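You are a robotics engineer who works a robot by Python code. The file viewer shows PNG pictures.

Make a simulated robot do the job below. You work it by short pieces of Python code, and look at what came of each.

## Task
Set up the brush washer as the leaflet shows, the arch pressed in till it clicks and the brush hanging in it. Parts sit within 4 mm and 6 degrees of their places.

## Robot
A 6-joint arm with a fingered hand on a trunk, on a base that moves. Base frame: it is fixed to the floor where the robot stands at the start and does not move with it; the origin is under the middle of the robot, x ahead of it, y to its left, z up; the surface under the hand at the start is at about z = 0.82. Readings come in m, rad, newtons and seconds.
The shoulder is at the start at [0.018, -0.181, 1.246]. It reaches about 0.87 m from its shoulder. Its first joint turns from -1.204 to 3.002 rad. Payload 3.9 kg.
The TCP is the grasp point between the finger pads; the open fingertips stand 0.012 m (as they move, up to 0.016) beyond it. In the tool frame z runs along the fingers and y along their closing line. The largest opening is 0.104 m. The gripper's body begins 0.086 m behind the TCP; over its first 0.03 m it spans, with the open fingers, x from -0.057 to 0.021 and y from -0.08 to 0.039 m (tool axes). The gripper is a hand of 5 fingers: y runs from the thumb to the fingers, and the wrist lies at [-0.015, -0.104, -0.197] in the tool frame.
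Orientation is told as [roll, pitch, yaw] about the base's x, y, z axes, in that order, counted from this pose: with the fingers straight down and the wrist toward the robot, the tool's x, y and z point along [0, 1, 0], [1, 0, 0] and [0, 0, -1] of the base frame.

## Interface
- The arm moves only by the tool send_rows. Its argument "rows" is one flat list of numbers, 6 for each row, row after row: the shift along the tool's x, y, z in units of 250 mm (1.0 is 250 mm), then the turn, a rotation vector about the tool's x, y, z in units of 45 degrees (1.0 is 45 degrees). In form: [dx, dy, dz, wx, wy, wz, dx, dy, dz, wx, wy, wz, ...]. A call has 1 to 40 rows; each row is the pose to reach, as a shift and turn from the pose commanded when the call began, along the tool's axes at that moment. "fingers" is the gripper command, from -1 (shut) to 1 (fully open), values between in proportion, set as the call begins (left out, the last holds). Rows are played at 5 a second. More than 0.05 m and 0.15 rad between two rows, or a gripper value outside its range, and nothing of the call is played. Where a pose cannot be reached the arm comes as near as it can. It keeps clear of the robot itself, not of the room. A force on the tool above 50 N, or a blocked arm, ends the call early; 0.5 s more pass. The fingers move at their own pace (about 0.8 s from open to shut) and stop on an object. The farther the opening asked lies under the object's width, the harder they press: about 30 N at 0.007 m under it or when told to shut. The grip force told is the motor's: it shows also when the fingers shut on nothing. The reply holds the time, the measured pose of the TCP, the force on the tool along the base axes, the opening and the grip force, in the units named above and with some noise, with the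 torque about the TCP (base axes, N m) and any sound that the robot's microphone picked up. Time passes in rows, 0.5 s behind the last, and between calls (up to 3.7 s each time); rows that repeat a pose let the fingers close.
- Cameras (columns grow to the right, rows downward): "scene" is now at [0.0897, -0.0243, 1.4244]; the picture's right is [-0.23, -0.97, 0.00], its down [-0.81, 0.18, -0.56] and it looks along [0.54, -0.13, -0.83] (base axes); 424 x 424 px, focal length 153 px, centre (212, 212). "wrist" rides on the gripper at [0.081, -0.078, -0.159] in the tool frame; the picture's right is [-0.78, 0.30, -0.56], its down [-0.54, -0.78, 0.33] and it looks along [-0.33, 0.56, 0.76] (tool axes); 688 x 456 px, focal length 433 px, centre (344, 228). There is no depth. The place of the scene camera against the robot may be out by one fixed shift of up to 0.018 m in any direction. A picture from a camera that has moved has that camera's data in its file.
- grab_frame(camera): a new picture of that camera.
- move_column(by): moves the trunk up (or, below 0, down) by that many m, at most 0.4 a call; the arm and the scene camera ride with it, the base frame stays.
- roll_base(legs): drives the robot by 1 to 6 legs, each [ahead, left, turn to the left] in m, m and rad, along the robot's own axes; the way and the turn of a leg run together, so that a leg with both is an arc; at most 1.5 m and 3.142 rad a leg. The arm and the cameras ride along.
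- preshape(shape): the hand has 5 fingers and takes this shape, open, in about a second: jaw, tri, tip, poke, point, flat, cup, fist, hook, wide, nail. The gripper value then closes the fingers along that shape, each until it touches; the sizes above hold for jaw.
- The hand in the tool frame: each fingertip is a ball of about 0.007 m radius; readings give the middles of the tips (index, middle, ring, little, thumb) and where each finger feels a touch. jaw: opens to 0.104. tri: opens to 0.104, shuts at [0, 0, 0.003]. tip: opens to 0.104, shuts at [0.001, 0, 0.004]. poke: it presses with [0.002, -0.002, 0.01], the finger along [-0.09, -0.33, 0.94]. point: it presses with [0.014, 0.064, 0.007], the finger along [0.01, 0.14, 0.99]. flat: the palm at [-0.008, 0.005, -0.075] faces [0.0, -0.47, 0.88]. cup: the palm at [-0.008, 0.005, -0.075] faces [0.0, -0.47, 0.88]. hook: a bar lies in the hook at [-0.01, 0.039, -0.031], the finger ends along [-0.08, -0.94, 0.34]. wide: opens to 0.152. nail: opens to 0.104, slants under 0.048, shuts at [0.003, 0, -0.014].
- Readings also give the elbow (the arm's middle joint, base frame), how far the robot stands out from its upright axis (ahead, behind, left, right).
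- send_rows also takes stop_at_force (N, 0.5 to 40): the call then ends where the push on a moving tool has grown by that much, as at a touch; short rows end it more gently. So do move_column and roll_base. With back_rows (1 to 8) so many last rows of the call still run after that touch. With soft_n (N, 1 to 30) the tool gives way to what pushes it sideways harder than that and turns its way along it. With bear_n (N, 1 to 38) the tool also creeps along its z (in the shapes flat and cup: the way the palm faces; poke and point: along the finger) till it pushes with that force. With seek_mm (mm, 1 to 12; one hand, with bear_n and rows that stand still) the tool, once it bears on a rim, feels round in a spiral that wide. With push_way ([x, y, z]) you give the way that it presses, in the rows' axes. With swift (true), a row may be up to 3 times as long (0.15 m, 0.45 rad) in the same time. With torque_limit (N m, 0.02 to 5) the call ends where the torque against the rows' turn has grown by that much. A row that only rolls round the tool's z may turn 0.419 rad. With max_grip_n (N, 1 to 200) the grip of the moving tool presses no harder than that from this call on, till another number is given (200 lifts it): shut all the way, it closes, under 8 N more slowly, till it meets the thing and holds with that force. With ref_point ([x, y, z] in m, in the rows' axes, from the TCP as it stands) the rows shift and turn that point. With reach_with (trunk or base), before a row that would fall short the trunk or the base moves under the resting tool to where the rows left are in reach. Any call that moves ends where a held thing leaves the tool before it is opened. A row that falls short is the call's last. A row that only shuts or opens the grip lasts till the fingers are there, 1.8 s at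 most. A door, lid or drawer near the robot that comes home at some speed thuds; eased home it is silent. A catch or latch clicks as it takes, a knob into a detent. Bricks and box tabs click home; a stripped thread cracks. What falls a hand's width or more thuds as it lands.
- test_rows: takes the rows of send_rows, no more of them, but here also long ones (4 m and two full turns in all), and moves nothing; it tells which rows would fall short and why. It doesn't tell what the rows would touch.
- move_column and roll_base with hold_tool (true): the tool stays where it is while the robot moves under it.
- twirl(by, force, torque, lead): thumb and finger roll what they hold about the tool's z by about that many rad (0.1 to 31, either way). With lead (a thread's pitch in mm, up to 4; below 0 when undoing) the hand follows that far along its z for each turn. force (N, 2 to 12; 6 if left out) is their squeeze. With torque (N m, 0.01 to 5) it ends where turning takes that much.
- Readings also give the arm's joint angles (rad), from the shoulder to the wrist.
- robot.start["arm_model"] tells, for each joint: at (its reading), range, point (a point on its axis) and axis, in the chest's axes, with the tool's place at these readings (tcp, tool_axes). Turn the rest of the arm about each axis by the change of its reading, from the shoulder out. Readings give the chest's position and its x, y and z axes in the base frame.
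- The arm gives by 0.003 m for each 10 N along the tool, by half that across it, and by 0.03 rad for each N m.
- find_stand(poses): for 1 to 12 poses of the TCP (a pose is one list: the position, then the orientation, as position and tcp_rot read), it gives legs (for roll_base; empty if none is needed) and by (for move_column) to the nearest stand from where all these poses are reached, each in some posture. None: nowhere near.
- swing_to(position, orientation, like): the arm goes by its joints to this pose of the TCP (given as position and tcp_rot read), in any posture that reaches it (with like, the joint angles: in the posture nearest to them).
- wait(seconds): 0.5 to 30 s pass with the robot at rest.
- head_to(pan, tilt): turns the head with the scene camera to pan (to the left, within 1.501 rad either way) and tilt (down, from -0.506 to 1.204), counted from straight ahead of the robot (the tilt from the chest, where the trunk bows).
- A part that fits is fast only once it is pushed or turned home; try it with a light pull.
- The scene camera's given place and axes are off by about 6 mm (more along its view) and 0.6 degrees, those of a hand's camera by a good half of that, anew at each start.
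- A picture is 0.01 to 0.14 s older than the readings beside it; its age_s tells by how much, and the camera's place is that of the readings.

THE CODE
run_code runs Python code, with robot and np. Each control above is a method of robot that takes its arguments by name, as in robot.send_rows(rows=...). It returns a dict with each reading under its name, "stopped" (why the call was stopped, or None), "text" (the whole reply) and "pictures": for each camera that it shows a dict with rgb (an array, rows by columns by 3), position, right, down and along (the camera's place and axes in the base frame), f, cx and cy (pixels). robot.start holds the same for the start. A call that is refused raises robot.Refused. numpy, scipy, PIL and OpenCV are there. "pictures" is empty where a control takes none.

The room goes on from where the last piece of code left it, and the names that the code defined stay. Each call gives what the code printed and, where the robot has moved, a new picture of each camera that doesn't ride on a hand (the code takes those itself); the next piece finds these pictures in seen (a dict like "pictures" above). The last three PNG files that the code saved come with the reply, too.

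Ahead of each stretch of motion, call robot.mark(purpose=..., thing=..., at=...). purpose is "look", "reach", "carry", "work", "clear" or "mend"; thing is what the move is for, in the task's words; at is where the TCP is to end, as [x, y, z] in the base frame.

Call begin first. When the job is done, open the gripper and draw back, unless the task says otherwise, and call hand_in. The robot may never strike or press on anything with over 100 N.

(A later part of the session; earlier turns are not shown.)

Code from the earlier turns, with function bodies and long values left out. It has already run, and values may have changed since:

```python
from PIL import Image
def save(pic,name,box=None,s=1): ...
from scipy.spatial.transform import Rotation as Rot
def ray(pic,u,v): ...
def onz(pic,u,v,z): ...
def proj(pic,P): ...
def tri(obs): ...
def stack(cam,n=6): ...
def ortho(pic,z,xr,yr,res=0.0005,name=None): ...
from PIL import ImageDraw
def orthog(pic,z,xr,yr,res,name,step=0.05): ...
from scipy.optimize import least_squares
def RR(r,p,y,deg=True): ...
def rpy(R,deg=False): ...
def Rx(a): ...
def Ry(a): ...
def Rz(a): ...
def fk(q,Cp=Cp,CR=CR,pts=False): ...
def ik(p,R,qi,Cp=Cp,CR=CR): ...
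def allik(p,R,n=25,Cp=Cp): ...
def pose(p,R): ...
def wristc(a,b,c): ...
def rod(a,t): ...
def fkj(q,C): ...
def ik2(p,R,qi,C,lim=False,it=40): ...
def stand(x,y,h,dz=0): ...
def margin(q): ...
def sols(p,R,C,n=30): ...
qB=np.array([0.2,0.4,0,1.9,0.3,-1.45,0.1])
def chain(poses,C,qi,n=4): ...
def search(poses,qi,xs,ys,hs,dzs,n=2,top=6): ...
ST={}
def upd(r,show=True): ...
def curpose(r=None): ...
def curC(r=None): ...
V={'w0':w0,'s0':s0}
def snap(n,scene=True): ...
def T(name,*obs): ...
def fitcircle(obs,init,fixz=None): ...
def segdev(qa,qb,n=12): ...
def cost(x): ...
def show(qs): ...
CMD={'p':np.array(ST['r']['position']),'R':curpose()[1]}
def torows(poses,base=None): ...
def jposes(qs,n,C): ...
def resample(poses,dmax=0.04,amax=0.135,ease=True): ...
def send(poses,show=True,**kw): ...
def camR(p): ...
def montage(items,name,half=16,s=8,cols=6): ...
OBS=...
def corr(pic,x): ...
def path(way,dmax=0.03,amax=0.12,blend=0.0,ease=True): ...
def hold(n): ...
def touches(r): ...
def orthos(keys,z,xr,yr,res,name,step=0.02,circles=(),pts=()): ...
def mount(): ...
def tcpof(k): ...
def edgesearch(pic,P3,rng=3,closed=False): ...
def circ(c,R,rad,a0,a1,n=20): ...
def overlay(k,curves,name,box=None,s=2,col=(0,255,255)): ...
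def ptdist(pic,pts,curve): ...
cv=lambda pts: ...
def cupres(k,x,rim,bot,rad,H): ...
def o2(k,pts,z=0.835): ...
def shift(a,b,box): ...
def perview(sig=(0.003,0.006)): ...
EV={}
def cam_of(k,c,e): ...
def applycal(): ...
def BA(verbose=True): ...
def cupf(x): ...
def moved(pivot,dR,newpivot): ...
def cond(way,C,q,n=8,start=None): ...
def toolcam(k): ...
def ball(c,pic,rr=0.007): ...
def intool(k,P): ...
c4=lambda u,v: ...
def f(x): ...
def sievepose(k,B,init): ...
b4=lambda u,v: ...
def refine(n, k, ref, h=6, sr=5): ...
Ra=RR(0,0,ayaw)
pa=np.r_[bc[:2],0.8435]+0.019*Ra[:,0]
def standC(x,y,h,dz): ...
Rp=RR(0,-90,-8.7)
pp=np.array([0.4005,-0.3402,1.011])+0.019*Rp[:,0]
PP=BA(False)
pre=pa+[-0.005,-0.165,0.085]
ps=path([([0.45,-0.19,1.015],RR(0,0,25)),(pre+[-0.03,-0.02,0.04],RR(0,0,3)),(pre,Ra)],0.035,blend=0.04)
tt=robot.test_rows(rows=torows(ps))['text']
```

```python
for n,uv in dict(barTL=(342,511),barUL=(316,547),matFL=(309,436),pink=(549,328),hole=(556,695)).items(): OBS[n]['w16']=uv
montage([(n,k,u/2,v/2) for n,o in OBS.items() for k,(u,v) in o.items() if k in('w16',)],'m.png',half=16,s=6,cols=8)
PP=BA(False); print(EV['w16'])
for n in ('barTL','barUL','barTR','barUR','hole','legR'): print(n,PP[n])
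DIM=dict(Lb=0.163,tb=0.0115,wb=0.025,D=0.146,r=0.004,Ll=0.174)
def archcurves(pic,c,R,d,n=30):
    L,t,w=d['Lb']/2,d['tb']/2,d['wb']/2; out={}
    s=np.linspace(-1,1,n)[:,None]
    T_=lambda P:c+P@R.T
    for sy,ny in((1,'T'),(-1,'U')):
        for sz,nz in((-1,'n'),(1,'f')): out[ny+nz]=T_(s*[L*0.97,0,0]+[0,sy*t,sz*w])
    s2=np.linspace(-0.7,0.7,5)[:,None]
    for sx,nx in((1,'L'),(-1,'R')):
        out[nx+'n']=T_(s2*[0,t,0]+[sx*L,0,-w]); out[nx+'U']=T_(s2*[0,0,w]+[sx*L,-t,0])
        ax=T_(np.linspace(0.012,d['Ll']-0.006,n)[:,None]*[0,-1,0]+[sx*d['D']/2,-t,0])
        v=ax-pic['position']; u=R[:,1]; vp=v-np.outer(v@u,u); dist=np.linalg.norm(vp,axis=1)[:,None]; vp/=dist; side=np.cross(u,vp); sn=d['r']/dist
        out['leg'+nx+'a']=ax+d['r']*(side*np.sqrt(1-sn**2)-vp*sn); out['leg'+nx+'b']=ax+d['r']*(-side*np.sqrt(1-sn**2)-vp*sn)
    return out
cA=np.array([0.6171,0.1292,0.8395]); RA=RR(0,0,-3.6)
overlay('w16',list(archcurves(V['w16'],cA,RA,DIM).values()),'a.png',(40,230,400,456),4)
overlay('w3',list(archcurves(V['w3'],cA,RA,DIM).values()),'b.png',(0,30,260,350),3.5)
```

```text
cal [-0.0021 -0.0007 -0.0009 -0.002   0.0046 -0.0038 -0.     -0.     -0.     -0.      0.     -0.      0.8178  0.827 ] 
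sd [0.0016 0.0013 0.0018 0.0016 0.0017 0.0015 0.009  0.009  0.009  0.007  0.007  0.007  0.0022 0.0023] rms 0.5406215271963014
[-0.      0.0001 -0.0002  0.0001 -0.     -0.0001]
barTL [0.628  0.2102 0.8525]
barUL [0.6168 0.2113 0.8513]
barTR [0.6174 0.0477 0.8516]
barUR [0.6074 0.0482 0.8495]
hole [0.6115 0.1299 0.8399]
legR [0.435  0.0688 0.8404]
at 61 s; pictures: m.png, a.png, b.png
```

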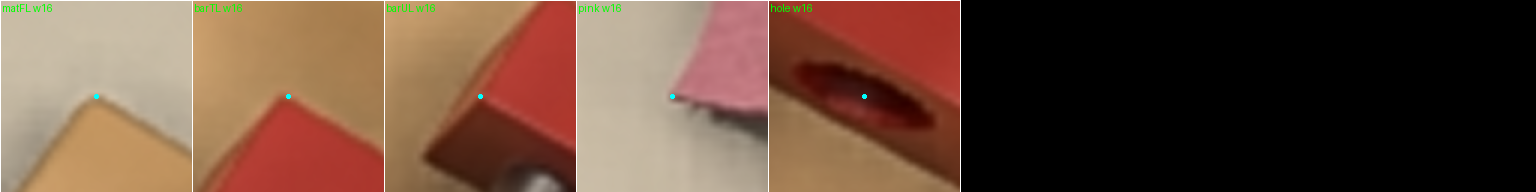

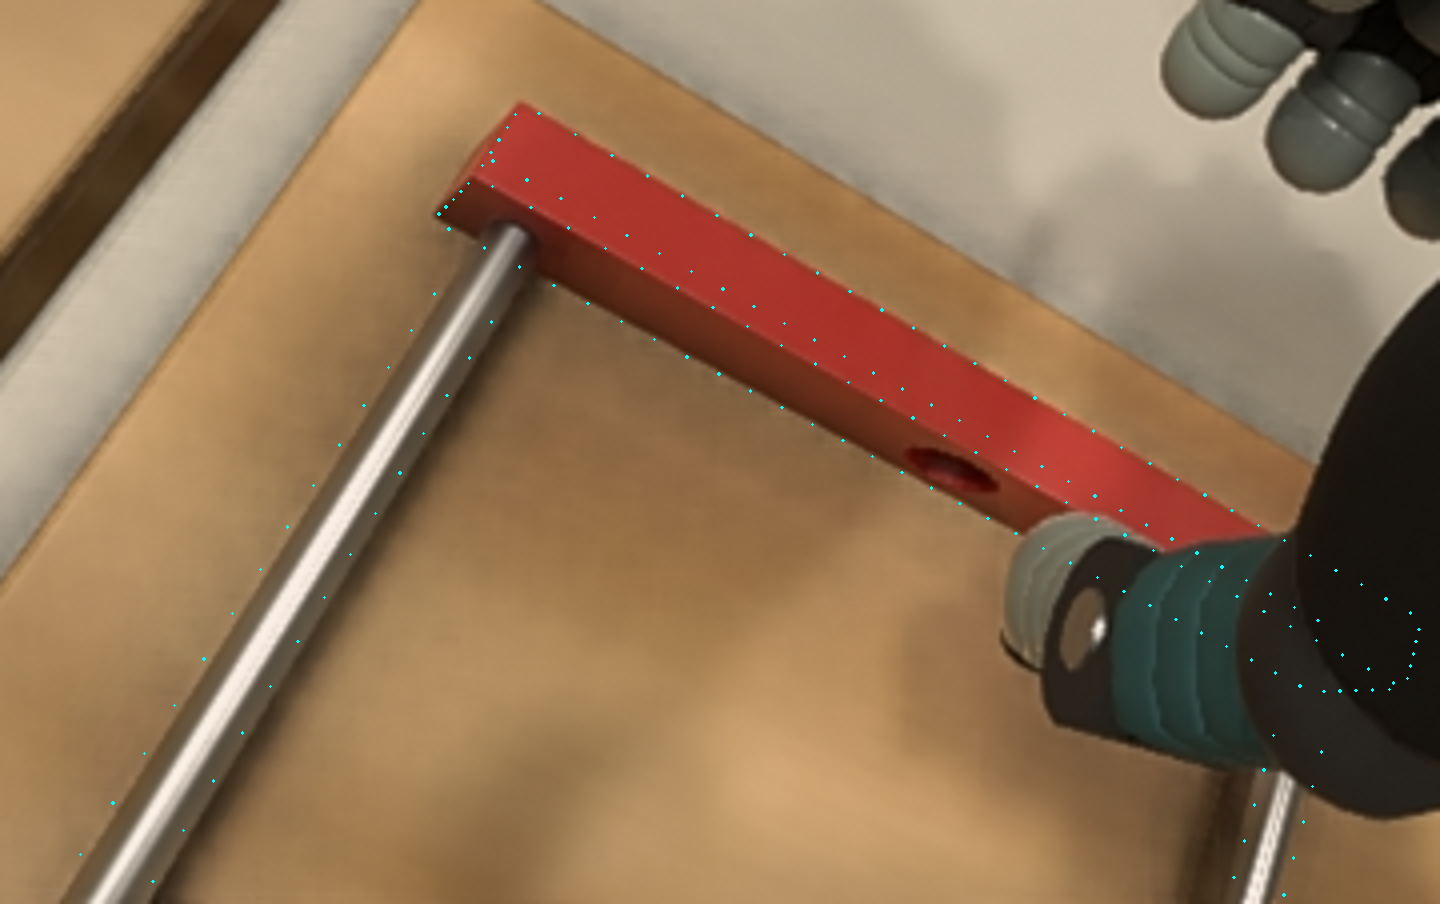

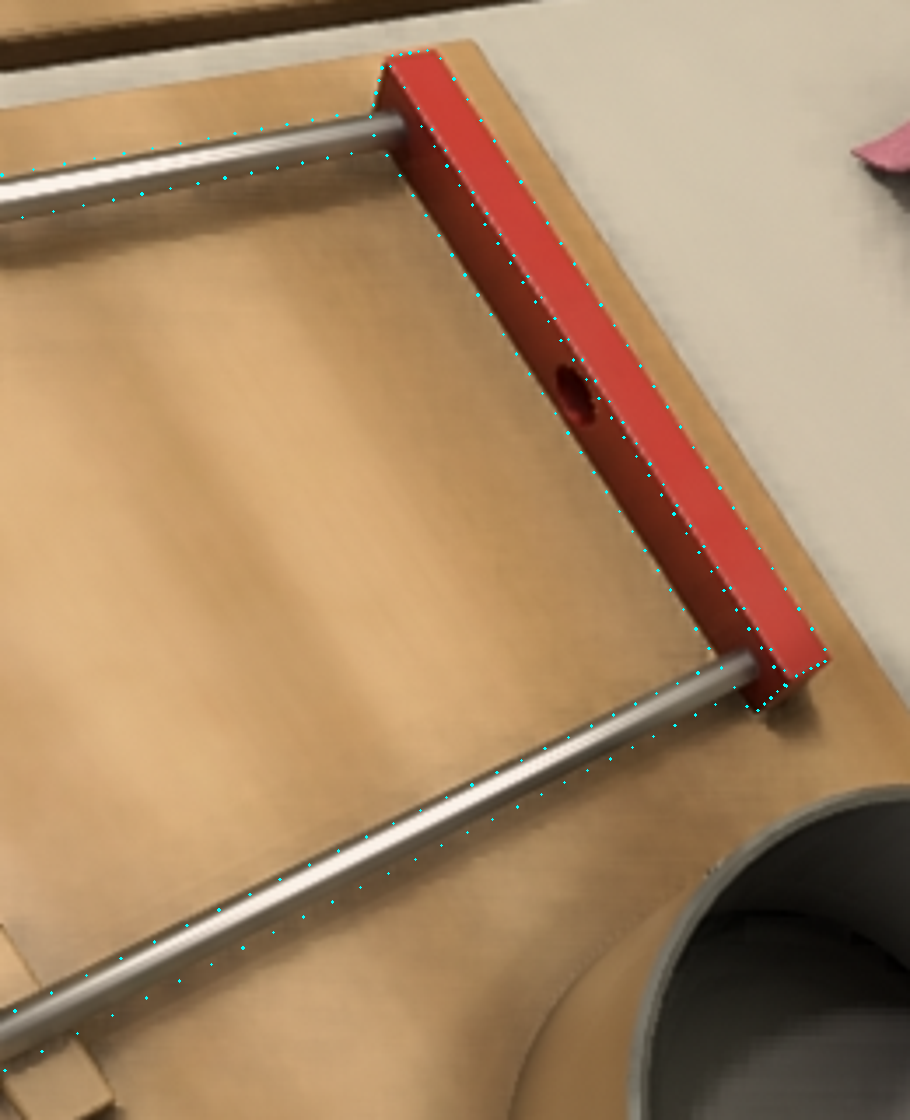

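```python
OBS['barTL']['w16']=(341,510.5);OBS['barUL']['w16']=(316.5,547.5)
ct=intool('w16',cA); print('bar centre in tool',ct)
pw,Rw=tcpof('w16'); print(pw,rpy(Rw,True))
# tool axes as the calibrated camera sees them
Rt=camR(V['w16'])@camR(toolcam('w16')).T; print(rpy(Rt,True))
p=CMD['p']+CMD['R']@(ct-[-0.019,0,0.0035]); Ra=RR(0,0,-3.5); print(p)
robot.mark(purpose='reach',thing='arch',at=p.tolist())
ps=path([(np.r_[p[:2],p[2]+0.04],Ra),(p,Ra)],0.018,blend=0.012)
r=send(ps+ps[-1:],fingers=-0.25); touches(r)
snap('17',False); applycal(); save(V['w17'],'w17.png',s=2)
```

```text
bar centre in tool [-0.013   0.0036  0.0852]
[0.6146 0.1424 0.9249] [-0.1041  0.2121 -3.4076]
[-0.1044  0.2117 -3.3974]
[0.6197 0.1506 0.8468]
{'t': 63.1, 'stopped': None, 'position': [0.6177, 0.1495, 0.844], 'tcp_rot': [-0.006, 0.003, -0.058], 'wrist_force': [0.0, 0.7, -0.8], 'ft_torque': [0.0, -0.01, -0.02], 'grip_width': 0.0386, 'grasp_force': 0.0, 'joint angles': [0.571, 0.058, 0.0, 0.96, 0.017, -0.888, 0.038], 'robot x, y, heading': [-0.0013, 0.4163, 0.002]}
    fingertips: [[0.0059, 0.0262, 0.0038], [-0.0116, 0.0276, 0.0034], [-0.0275, 0.0264, -0.001], [-0.0419, 0.0293, -0.0119], [0.0003, -0.0269, 0.0033]]
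    elbow: [0.2113, 0.217, 1.085]
    joints allow a turn about the tool's z of: [1.047, -0.698]
at 63 s; pictures: scene, w17.png
```

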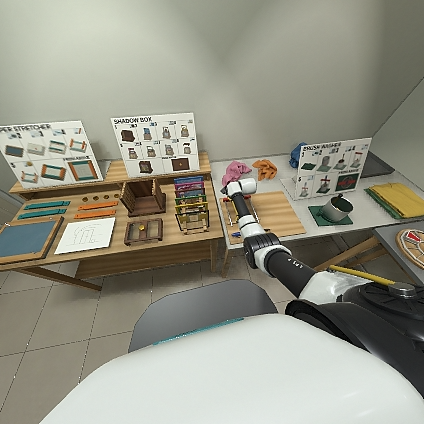

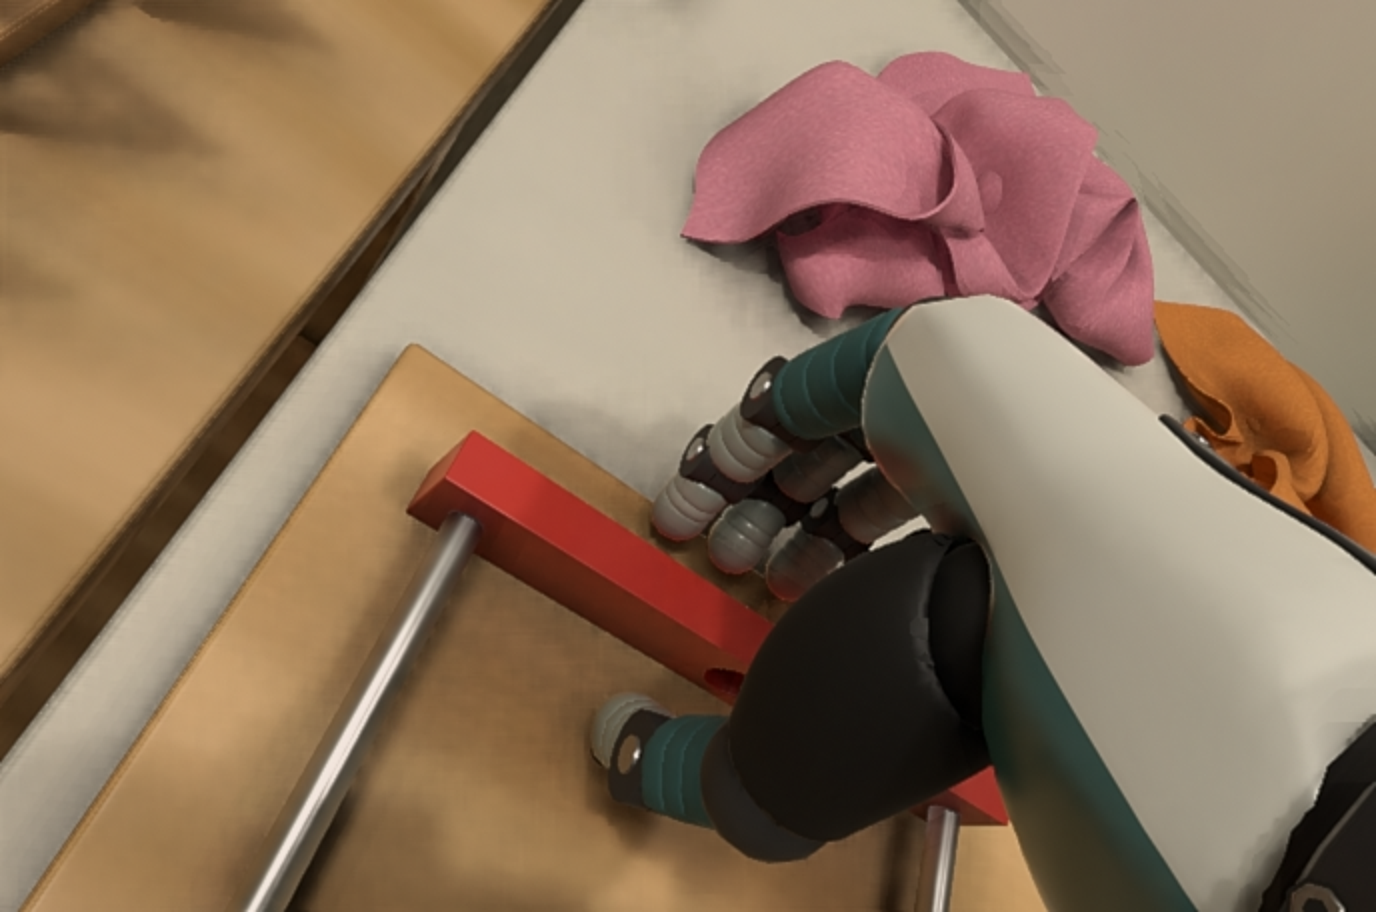

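```python
r=send(hold(5),fingers=-1,max_grip_n=200); touches(r)
snap('18',False); applycal(); save(V['w18'],'w18.png',s=2)
overlay('w17',list(archcurves(V['w17'],cA,RA,DIM).values()),'a.png',(100,200,520,456),3.5)
```

```text
{'t': 65.3, 'stopped': None, 'position': [0.6176, 0.1499, 0.8435], 'tcp_rot': [-0.004, 0.004, -0.056], 'wrist_force': [0.1, 0.0, 0.0], 'ft_torque': [0.04, -0.02, 0.02], 'grip_width': 0.0051, 'grasp_force': 29.9, 'joint angles': [0.569, 0.056, 0.0, 0.962, 0.017, -0.888, 0.037], 'robot x, y, heading': [-0.0013, 0.4162, 0.002]}
    mean force: [0.04, -0.06, 0.12]
    fingertips: [[0.0052, 0.0099, 0.0044], [-0.012, 0.008, 0.0027], [-0.0269, 0.0056, -0.0011], [-0.0427, 0.0063, -0.0123], [0.0021, -0.0106, 0.0017]]
    touch: [[0.0068, 0.0067, 0.0028], [-0.0108, 0.003, 0.0027], [-0.0271, 0.0005, -0.001], -, [0.0012, -0.0055, 0.0026]]
    elbow: [0.2118, 0.2152, 1.083]
    joints allow a turn about the tool's z of: [1.047, -0.698]
at 65 s; pictures: scene, w18.png, a.png
```

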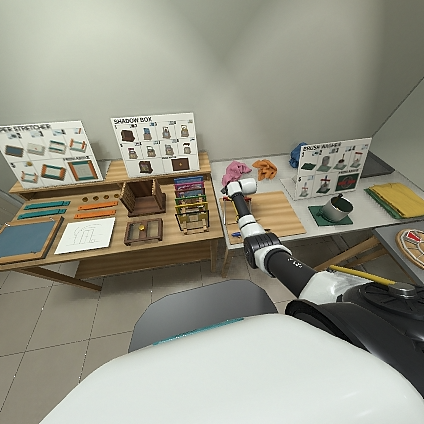

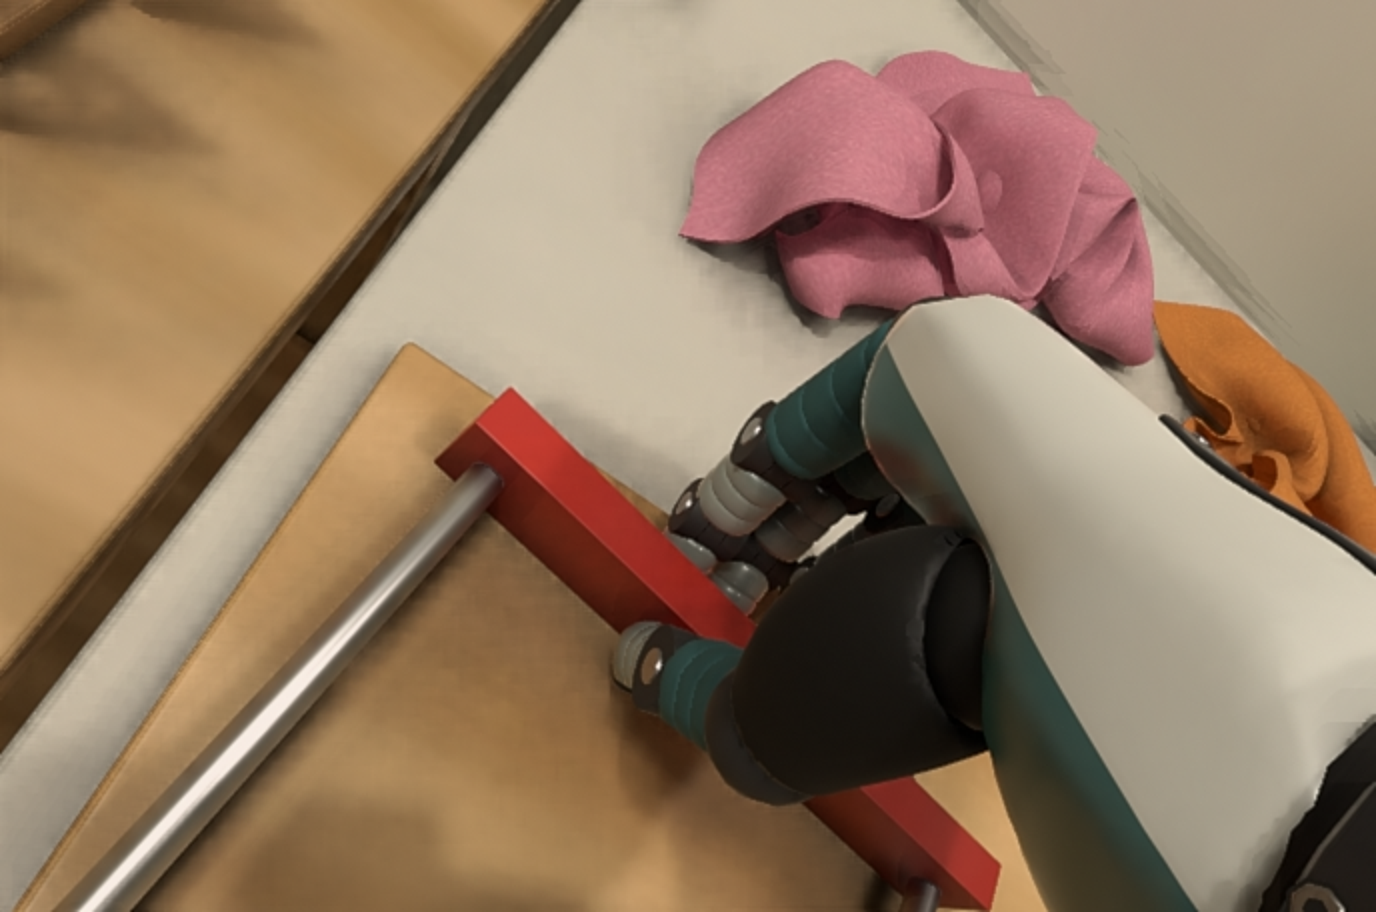

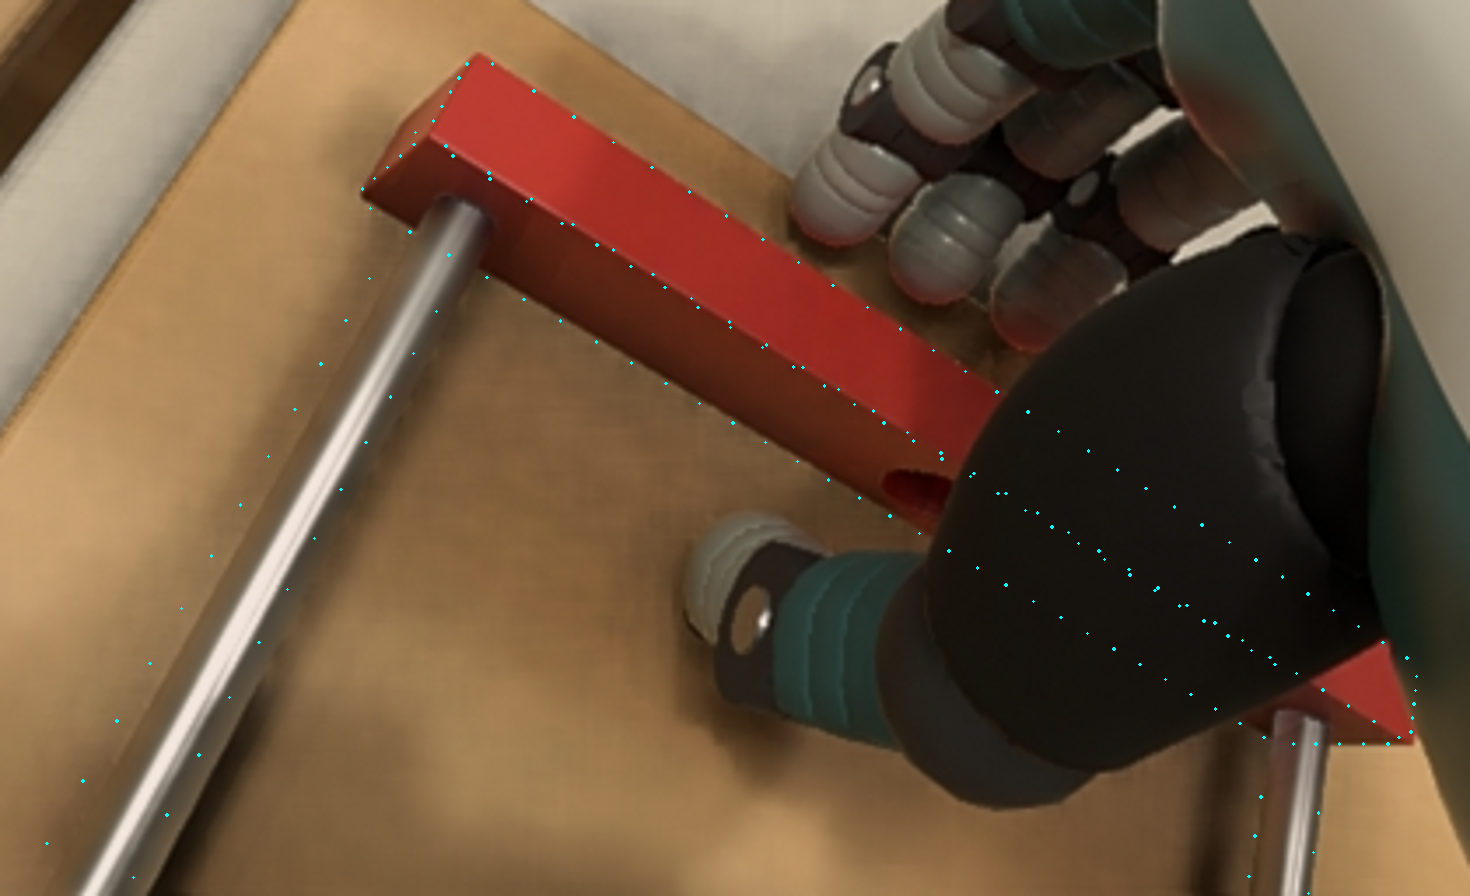

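```python
for n,uv in dict(barTL=(472.5,430),barUL=(446,476),matFL=(413,343),pink=(680,236),barUR=(1008,824)).items(): OBS[n]['w17']=uv
OBS['barULf']={'w16':(297.5,567),'w17':(406,512),'w3':(214,126)}
OBS['barURf']={'w3':(434,466),'w5':(547,362),'w9':(616,271),'w10':(659,228),'w2':(451,381)}
OBS['matFL']['w18']=(410,342);OBS['pink']['w18']=(678,236)
montage([(n,k,u/2,v/2) for n,o in OBS.items() for k,(u,v) in o.items() if k in('w17','w18') or n.endswith('f')]+[('x','w18',u/2,v/2) for u,v in [(512,386),(478,421),(435,461),(1000,866),(991,909)]],'m.png',half=16,s=6,cols=8)
PP=BA(False); print(EV['w17'],EV['w18'])
for n in ('barTL','barUL','barULf','barTR','barUR','barURf','hole','legR'): print(n,PP[n])
```

```text
cal [-0.002  -0.0009 -0.0008 -0.0014  0.0033 -0.003   0.      0.     -0.     -0.     -0.      0.      0.818   0.8272] 
sd [0.0015 0.0013 0.0017 0.0016 0.0016 0.0014 0.009  0.009  0.009  0.007  0.007  0.007  0.0022 0.0022] rms 0.6202677699910055
[ 0.0001  0.0005 -0.0009  0.0004 -0.0003  0.0024] [ 0.0003 -0.0003  0.0002  0.0001  0.0002  0.    ]
barTL [0.628  0.2107 0.8522]
barUL [0.6166 0.2114 0.8521]
barULf [0.6162 0.2116 0.8303]
barTR [0.6172 0.048  0.852 ]
barUR [0.6068 0.0484 0.8506]
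barURf [0.607  0.0489 0.8292]
hole [0.6113 0.1302 0.8402]
legR [0.4348 0.069  0.8411]
at 65 s; pictures: m.png
```

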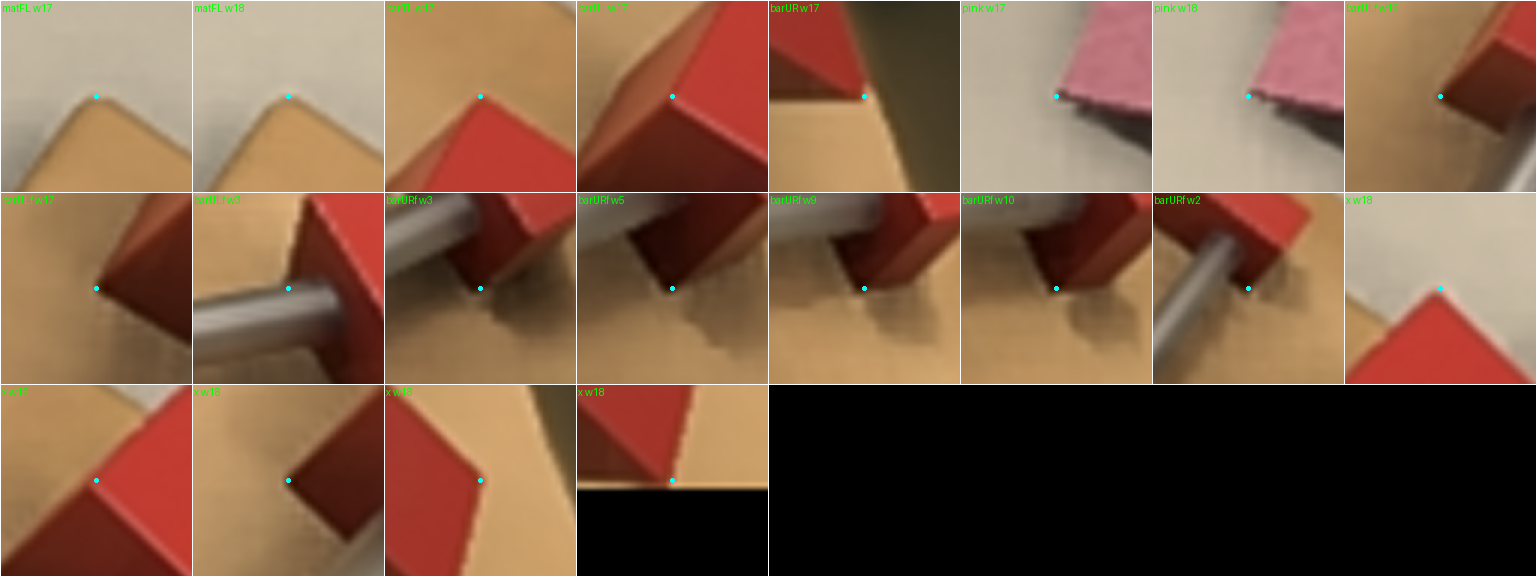

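```python
OBS['barULf'].pop('w3'); OBS['barUR']['w17']=(1009,825)
PP=BA(False)
DIM=dict(Lb=0.163,tb=0.011,wb=0.022,D=0.1455,r=0.0035,Ll=0.174)
def corners(c,R,d):
    L,t,w=d['Lb']/2,d['tb']/2,d['wb']/2
    return {n:c+R@np.array(v) for n,v in dict(TL=(L,t,-w),UL=(L,-t,-w),ULf=(L,-t,w),TR=(-L,t,-w),UR=(-L,-t,-w),URf=(-L,-t,w),TLf=(L,t,w),TRf=(-L,t,w),tipL=(d['D']/2,-t-d['Ll'],0),tipR=(-d['D']/2,-t-d['Ll'],0)).items()}
def fitcorners(pic,cs,legs,c,R):
    def f(x):
        Rr=R@Rot.from_rotvec(x[3:]).as_matrix(); K=corners(x[:3],Rr,DIM); out=[]
        for n,uv in cs.items(): out+=list(proj(pic,K[n])-np.array(uv)/2)
        for side,pts in legs.items():
            ax=K['tip'+side]+np.outer(np.linspace(0.06,0.19,200),Rr[:,1]); out+=ptdist(pic,pts,ax)
        return out
    s=least_squares(f,np.r_[c,0,0,0],x_scale=0.01); print('corner res',np.round(s.fun,1)); return s.x[:3],R@Rot.from_rotvec(s.x[3:]).as_matrix()
HM=Image.new('L',(688,456),0); ImageDraw.Draw(HM).polygon([(300,330),(312,305),(330,296),(325,255),(365,205),(440,150),(500,140),(688,270),(688,456),(512,456),(488,385),(390,410),(350,385),(305,365)],fill=255); HM=np.array(HM)>0
def fitedges(pic,c,R,use,mask=HM,rngs=(4,2.5,1.5),dims=None,thr=6,verbose=True):
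    d=dict(DIM)
    for rg in rngs:
        cur=archcurves(pic,c,R,d,60); data={}
        for n in use:
            uv0=proj(pic,cur[n]); e,nn,g=edgesearch(pic,cur[n],rg)
            ok=(uv0[:,0]>4)&(uv0[:,0]<684)&(uv0[:,1]>4)&(uv0[:,1]<452)&(g>thr)
            if mask is not None: ok&=~mask[np.clip(uv0[:,1].astype(int),0,455),np.clip(uv0[:,0].astype(int),0,687)]
            data[n]=(e,nn,ok)
        def f(x):
            dd=dict(d)
            for k,v in zip(dims or [],x[6:]): dd[k]=v
            cu=archcurves(pic,x[:3],R@Rot.from_rotvec(x[3:6]).as_matrix(),dd,60)
            return np.concatenate([(((proj(pic,cu[n])-e)*nn).sum(1)*(3 if len(e)<10 else 1))[ok] for n,(e,nn,ok) in data.items()])
        s=least_squares(f,np.r_[c,0,0,0,[d[k] for k in dims or []]],x_scale=0.01,loss='cauchy',f_scale=0.3)
        c=s.x[:3];R=R@Rot.from_rotvec(s.x[3:6]).as_matrix()
        for k,v in zip(dims or [],s.x[6:]): d[k]=v
    if verbose:
        cu=archcurves(pic,c,R,d,60)
        print({n:(int(ok.sum()),round(float(np.median(((proj(pic,cu[n])-e)*nn).sum(1)[ok])),2)) for n,(e,nn,ok) in data.items() if ok.any()},{k:round(d[k],5) for k in dims or []})
    return c,R,d
USE=['Tn','Un','Uf','Ln','LU','Rn','RU','legLa','legLb','legRa','legRb']
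c17,R17=fitcorners(V['w17'],dict(TL=(473,430),UL=(446,476),ULf=(406,512),UR=(1009,825)),dict(L=[(462,528),(262,911)],R=[(943,820),(935,911)]),cA,RA); print(c17,rpy(R17,True))
c18,R18=fitcorners(V['w18'],dict(TL=(511,386),UL=(477,422),ULf=(435,461),TR=(1000,866),UR=(990.5,911)),dict(L=[(484,480),(100,911)],R=[(922,895)]),cA,RR(0,0,-13)); print(c18,rpy(R18,True))
c18,R18,d=fitedges(V['w18'],c18,R18,USE,dims=['tb','wb','r']); print(c18,rpy(R18,True))
overlay('w18',list(archcurves(V['w18'],c18,R18,d).values()),'a.png',(20,180,520,456),3)
for k in ('w2','w3','w9','w10'):
    c_,R_,d_=fitedges(V[k],np.array([0.6169,0.1297,0.8405]),RR(0,0,-3.6),USE,mask=None,rngs=(2,1.5,1),dims=['D','r'] if k in('w2','w3') else ['r']); print(k,c_,rpy(R_,True))
```

```text
cal [-0.002  -0.0008 -0.0008 -0.0017  0.0034 -0.0029  0.      0.      0.      0.     -0.     -0.      0.8179  0.827 ] 
sd [0.0015 0.0013 0.0017 0.0016 0.0016 0.0014 0.009  0.009  0.009  0.007  0.007  0.007  0.0022 0.0022] rms 0.5723045333628901
corner res [ 0.4  0.5  1.1  0.8 -0.6 -0.5 -1.8 -0.4 -0.9 -0.4  1.6  0.6]
[0.6156 0.1306 0.8428] [ 2.1406  1.1088 -2.7248]
corner res [ 0.   1.   0.6  0.5 -0.1 -1.  -0.6  0.  -1.  -0.4 -1.2  0.   2. ]
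[0.6119 0.1307 0.8431] [  1.7124   0.7802 -14.8933]
{'Tn': (26, 0.04), 'Un': (33, 0.0), 'Uf': (26, 0.0), 'Ln': (5, -0.02), 'LU': (5, -0.0), 'Rn': (1, -0.01), 'legLa': (30, -0.02), 'legLb': (14, -0.31)} {'tb': np.float64(0.01741), 'wb': np.float64(0.01438), 'r': np.float64(0.00313)}
[0.6116 0.1308 0.8444] [ -1.1923  22.108  -16.9697]
{'Tn': (60, 0.67), 'Un': (60, -0.03), 'Uf': (56, -0.11), 'Rn': (5, -0.03), 'RU': (5, 0.32), 'legLa': (56, 0.0), 'legLb': (59, -0.01), 'legRa': (60, -0.01)} {'D': np.float64(0.14416), 'r': np.float64(0.00232)}
w2 [0.6127 0.1296 0.8467] [ 0.1708  0.3056 -3.6079]
{'Un': (60, 0.02), 'Uf': (55, -0.06), 'Ln': (5, -0.02), 'LU': (3, -0.73), 'Rn': (2, 0.43), 'RU': (5, 0.34), 'legLa': (24, 0.04), 'legLb': (9, -0.78), 'legRa': (51, -0.04), 'legRb': (41, -0.01)} {'D': np.float64(0.14438), 'r': np.float64(0.00301)}
w3 [0.6156 0.1287 0.8419] [ 0.3113  0.9157 -3.4754]
{'Tn': (44, -0.0), 'Un': (44, 0.01), 'Uf': (49, -0.01), 'Rn': (4, -0.12), 'RU': (5, 0.02), 'legRa': (56, -0.01), 'legRb': (39, -0.0)} {'r': np.float64(0.00303)}
w9 [0.596  0.1201 0.8622] [-0.9742 -1.8696 -4.4254]
{'Tn': (33, 0.01), 'Un': (33, 0.0), 'Uf': (37, 0.01), 'Rn': (5, -0.24), 'RU': (4, -0.02), 'legRa': (55, -0.01), 'legRb': (49, -0.05)} {'r': np.float64(0.00311)}
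w10 [0.5995 0.1217 0.8561] [-0.5513 -0.8507 -4.1018]
at 65 s; pictures: a.png
```

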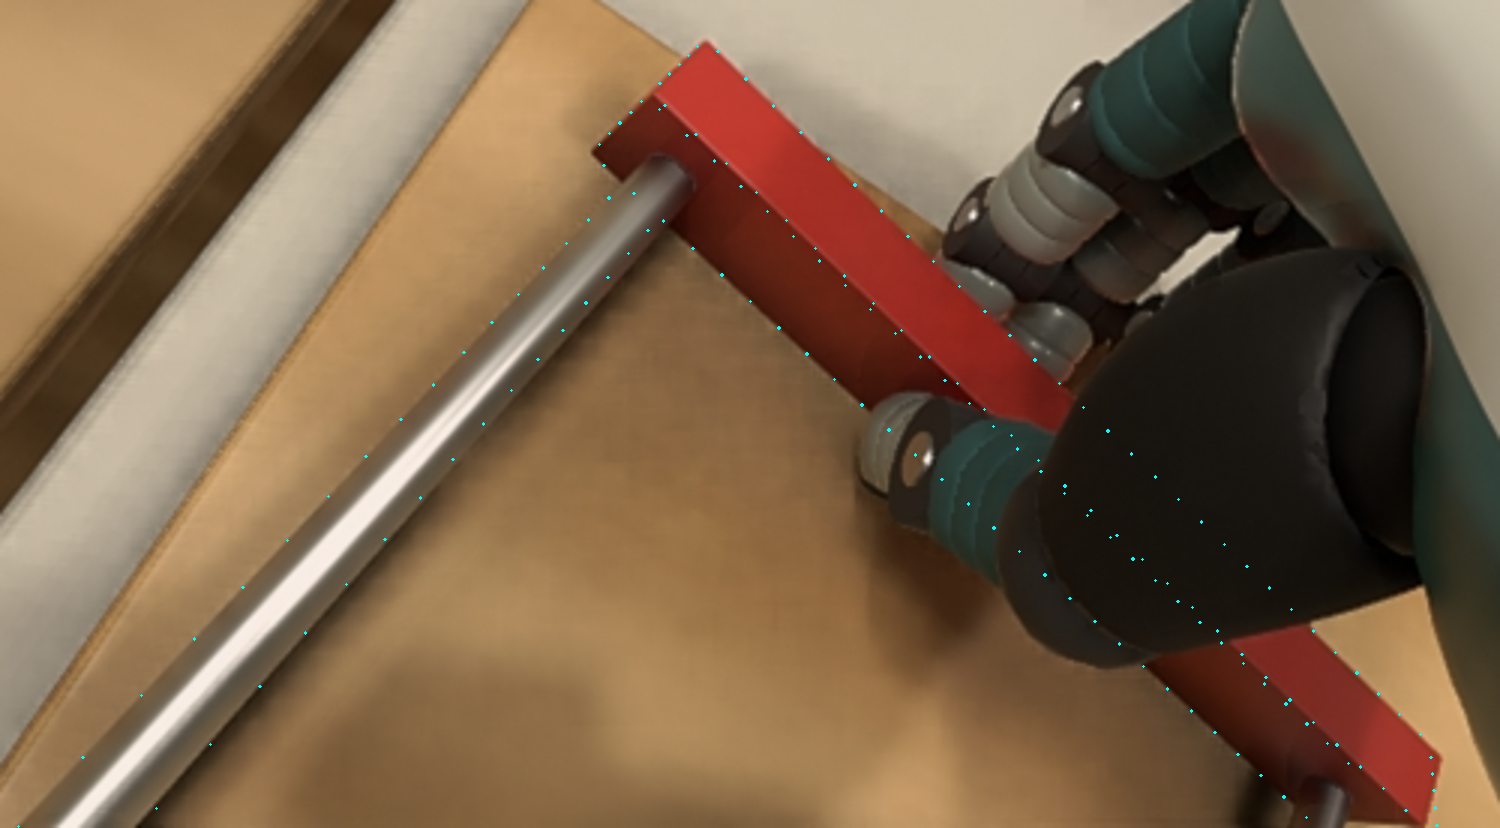

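```python
DIM.update(D=0.145,r=0.0033)
c18=np.array([0.6125,0.1308,0.8405]); R18=RR(0,0,-15.3)
ph,Rh=tcpof('w18'); CMD['p'],CMD['R']=ph,Rh
cin=Rh.T@(c18-ph); Rin=Rh.T@R18; print(cin,Rot.from_matrix(Rin).as_rotvec(degrees=True))
def handfor(c,R): Rh_=R@Rin.T; return np.array(c)-Rh_@cin,Rh_
C=curC(); qn=np.array(ST['r']['joint angles'])
C=(C[0]+ph-fkj(qn,C)[0],C[1]); qs=[ik2(ph,Rh,qn,C)[0]]
for c,th,yw,seed in [([0.608,0.131,0.885],6,-14.5,None),([0.585,0.131,0.99],32,-12,None),([0.48,0.13,1.14],90,-8.7,[-0.22,0.16,0,1.98,0.4,0.47,-0.1])]:
    q,e=ik2(*handfor(c,RR(0,-th,yw)),np.array(seed) if seed else qs[-1],C); qs.append(q); print(q.round(2),e)
from scipy.interpolate import PchipInterpolator
cs=PchipInterpolator([0,0.14,0.45,1],qs); ts=np.linspace(0,1,200); P=[fkj(cs(t),C) for t in ts]
for t,a in list(zip(ts,P))[::14]+[(1,P[-1])]:
    K=corners(a[0]+a[1]@cin,a[1]@Rin,DIM); print(cs(t).round(2),a[0].round(3),'tips',K['tipL'].round(3),K['tipR'].round(3),'elb',a[3][2].round(2),'wr',a[3][4].round(2))
rsA=resample([(a[0],a[1]) for a in P],0.018,0.085); print(len(rsA))
print(robot.test_rows(rows=torows(rsA))['text'])
```

```text
[-0.0189 -0.0048  0.0029] [-0.1506  0.2676 12.0496]
[ 0.47  0.06  0.    1.23  0.01 -0.96  0.03] 1.5004592641167558e-06
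[ 0.19  0.06  0.    1.73 -0.07 -0.73  0.  ] 6.679463271969554e-05
[-0.21  0.11  0.    1.99  0.22  0.43 -0.38] 3.956302684591198e-05
[ 0.57  0.06  0.    0.96  0.02 -0.89  0.03] [0.618 0.149 0.843] tips [0.458 0.248 0.84 ] [0.42  0.108 0.841] elb [0.21 0.21 1.08] wr [0.51 0.14 1.04]
[ 0.52  0.06  0.    1.1   0.02 -0.94  0.03] [0.616 0.15  0.866] tips [0.456 0.247 0.856] [0.419 0.107 0.856] elb [0.2  0.21 1.07] wr [0.5  0.14 1.06]
[ 0.47  0.06  0.    1.23  0.01 -0.96  0.03] [0.613 0.15  0.888] tips [0.453 0.246 0.866] [0.417 0.105 0.866] elb [0.19 0.21 1.06] wr [0.49 0.15 1.07]
[ 0.41  0.06  0.    1.36 -0.01 -0.94  0.03] [0.611 0.149 0.912] tips [0.453 0.243 0.875] [0.417 0.103 0.874] elb [0.17 0.21 1.05] wr [0.47 0.15 1.09]
[ 0.34  0.06  0.    1.5  -0.03 -0.89  0.02] [0.607 0.148 0.941] tips [0.454 0.24  0.883] [0.42  0.099 0.883] elb [0.15 0.21 1.04] wr [0.45 0.15 1.1 ]
[ 0.28  0.06  0.    1.61 -0.05 -0.83  0.02] [0.601 0.148 0.969] tips [0.454 0.237 0.891] [0.421 0.095 0.891] elb [0.13 0.21 1.03] wr [0.43 0.15 1.11]
[ 0.22  0.06  0.    1.71 -0.07 -0.76  0.01] [0.592 0.149 0.989] tips [0.453 0.234 0.895] [0.422 0.092 0.896] elb [0.11 0.21 1.03] wr [0.4  0.15 1.11]
[ 0.16  0.06  0.    1.76 -0.07 -0.68 -0.  ] [0.583 0.152 0.998] tips [0.449 0.233 0.893] [0.421 0.091 0.893] elb [0.09 0.21 1.02] wr [0.39 0.15 1.1 ]
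[ 0.1   0.06  0.    1.81 -0.06 -0.59 -0.03] [0.574 0.155 1.01 ] tips [0.449 0.231 0.892] [0.424 0.088 0.892] elb [0.07 0.21 1.02] wr [0.37 0.15 1.1 ]
[ 0.05  0.06  0.    1.86 -0.03 -0.47 -0.06] [0.566 0.158 1.026] tips [0.452 0.228 0.894] [0.43  0.085 0.895] elb [0.06 0.21 1.02] wr [0.35 0.15 1.09]
[-0.    0.07  0.    1.9  -0.01 -0.33 -0.11] [0.556 0.162 1.046] tips [0.458 0.225 0.899] [0.44  0.081 0.901] elb [0.04 0.21 1.01] wr [0.34 0.15 1.09]
[-0.06  0.08  0.    1.93  0.03 -0.18 -0.16] [0.545 0.164 1.069] tips [0.466 0.222 0.908] [0.451 0.078 0.911] elb [0.02 0.21 1.01] wr [0.32 0.15 1.08]
[-0.11  0.09  0.    1.96  0.08 -0.01 -0.22] [0.53  0.164 1.093] tips [0.475 0.218 0.921] [0.461 0.074 0.925] elb [0.01 0.2  1.01] wr [0.31 0.15 1.07]
[-0.15  0.1   0.    1.98  0.14  0.18 -0.29] [0.51  0.161 1.116] tips [0.484 0.213 0.937] [0.468 0.069 0.941] elb [-0.01  0.2   1.01] wr [0.29 0.15 1.06]
[-0.2   0.11  0.    1.99  0.2   0.38 -0.37] [0.486 0.152 1.137] tips [0.49  0.204 0.956] [0.47  0.061 0.957] elb [-0.02  0.19  1.02] wr [0.28 0.15 1.05]
[-0.21  0.11  0.    1.99  0.22  0.43 -0.38] [0.48  0.15  1.141] tips [0.491 0.202 0.961] [0.469 0.058 0.96 ] elb [-0.03  0.19  1.02] wr [0.28 0.14 1.04]
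22
every row is in reach
fingertips at the last pose, as now bent (base frame): [[0.485, 0.16, 1.151], [0.481, 0.142, 1.152], [0.474, 0.127, 1.152], [0.461, 0.114, 1.157], [0.481, 0.151, 1.131]]
at 65 s; pictures: scene
```

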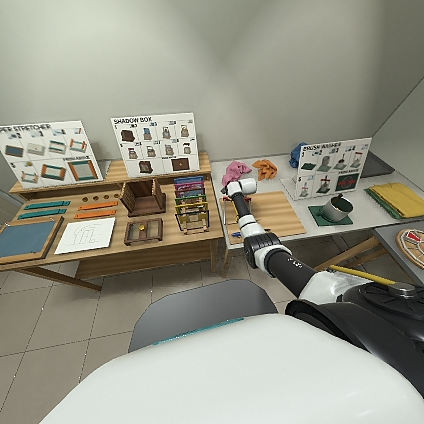

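```python
robot.mark(purpose='carry',thing='arch',at=[0.403,-0.321,1.011])
r=send(rsA+rsA[-1:]); touches(r)
snap('19'); applycal(); save(V['w19'],'w19.png',s=2); save(V['s19'],'a.png',(190,150,290,250),10)
```

```text
{'t': 71.1, 'stopped': None, 'position': [0.4807, 0.1535, 1.1423], 'tcp_rot': [-1.57, -1.359, 1.407], 'wrist_force': [0.7, -0.3, -1.9], 'ft_torque': [0.01, -0.01, 0.01], 'grip_width': 0.0051, 'grasp_force': 29.7, 'joint angles': [-0.201, 0.096, 0.0, 1.983, 0.183, 0.422, -0.377], 'robot x, y, heading': [-0.0013, 0.4162, 0.002]}
    fingertips: [[0.0044, 0.0099, 0.0034], [-0.0106, 0.0082, 0.0027], [-0.0264, 0.0052, 0.0002], [-0.0427, 0.0063, -0.0123], [0.0011, -0.0118, 0.0023]]
    touch: [[0.006, 0.0067, 0.003], [-0.0087, 0.0037, 0.0028], [-0.0293, 0.0004, 0.0001], -, [0.0003, -0.007, 0.0023]]
    elbow: [-0.0272, 0.2029, 1.016]
    joints allow a turn about the tool's z of: [0.175, -1.396]
at 71 s; pictures: scene, w19.png, a.png
```

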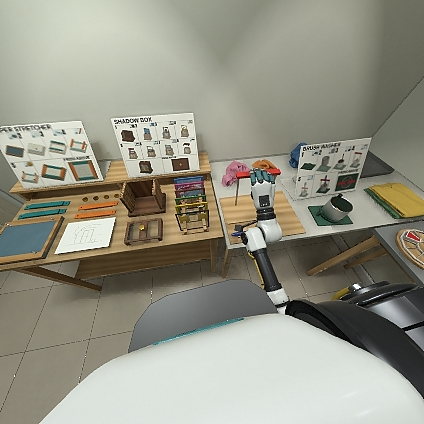

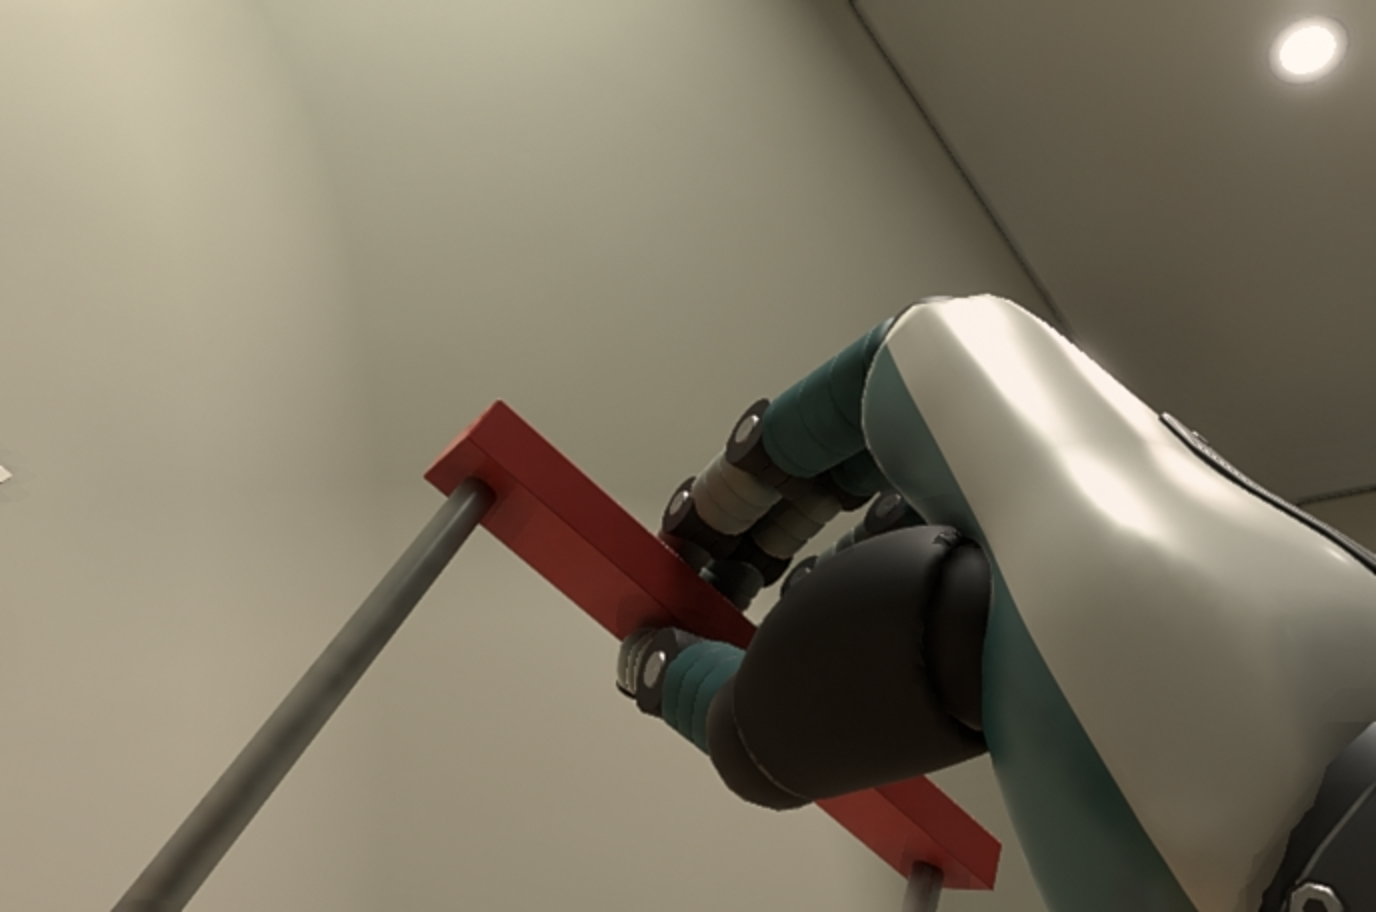

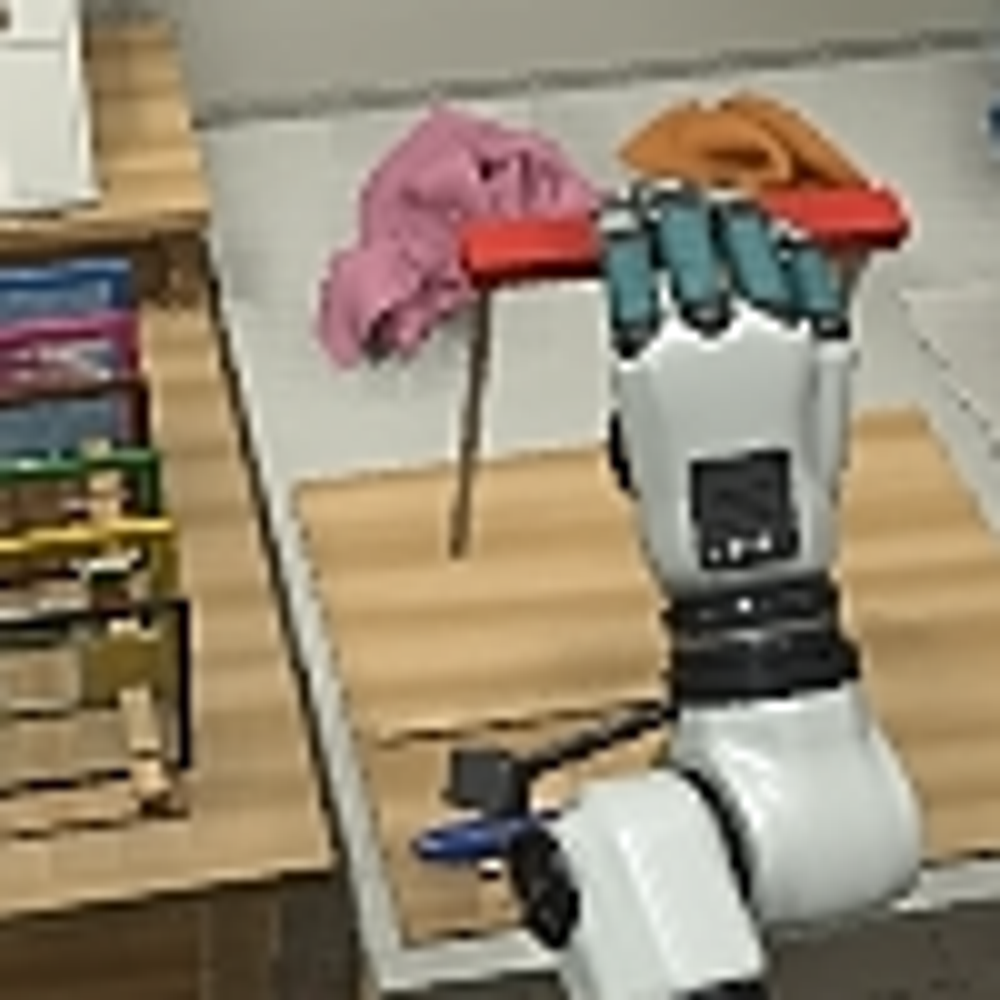

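```python
# base plate outline from wrist views
def plate(x,n=40):
    c=np.array([x[0],x[1],x[2]]); R=Rz(x[3]); a,b=x[4]/2,x[5]/2; s=np.linspace(-0.92,0.92,n)[:,None]
    return {'far':c+(s*[0,b,0]+[a,0,0])@R.T,'near':c+(s*[0,b,0]+[-a,0,0])@R.T,'left':c+(s*[a,0,0]+[0,b,0])@R.T,'right':c+(s*[a,0,0]+[0,-b,0])@R.T}
for n,o in {'pFL':{'w6':(524.5,358),'w7':(566,324),'w8':(469,442),'w11':(367,488),'w12':(403,467),'w14':(443,409),'w15':(400,476),'w0':(490,545),'w1':(426,587)},
            'pFR':{'w8':None,'w11':(531,892),'w12':(594,890),'w14':(695,892)}}.items():
    P_,res=tri([(V[k],uv[0]/2,uv[1]/2) for k,uv in o.items() if uv]); print(n,P_,res)
x0=[0.4005,-0.3402,0.828,-8.7,0.128,0.182]
overlay('w12',list(plate(x0).values()),'a.png',(0,220,320,456),4)
overlay('w1',list(plate(x0).values()),'b.png',(120,280,350,456),5)
c19,R19=fitcorners(V['w19'],dict(TL=(499,400),UL=(465,437),ULf=(423,476),TR=(1002,846),UR=(994,890)),dict(L=[(473,492),(146,911)],R=[(924,876)]),np.array([0.48,0.13,1.14]),RR(0,-90,-8.7)); print(c19,Rot.from_matrix(R19@RR(0,-90,-8.7).T).as_rotvec(degrees=True))
```

```text
pFL [ 0.4777 -0.256   0.8306] [array([0.1, 0.2]), array([-0.1,  0.4]), array([-0.1,  0.2]), array([-0.5, -0.4]), array([-0. ,  0.1]), array([-0.3,  0.2]), array([-0.3, -0.2]), array([ 0.7, -0.6]), array([ 0. , -0.2])]
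pFR [ 0.448  -0.4397  0.833 ] [array([ 0.5, -0.2]), array([-0.5, -0.2]), array([0. , 0.5])]
corner res [-1.   0.2  0.3  0.4  0.2 -1.1 -1.2 -0.1 -1.3 -0.1  0.3  0.   2.7]
[0.4787 0.1326 1.1408] [-3.2292  1.6943  0.8792]
at 71 s; pictures: a.png, b.png
```

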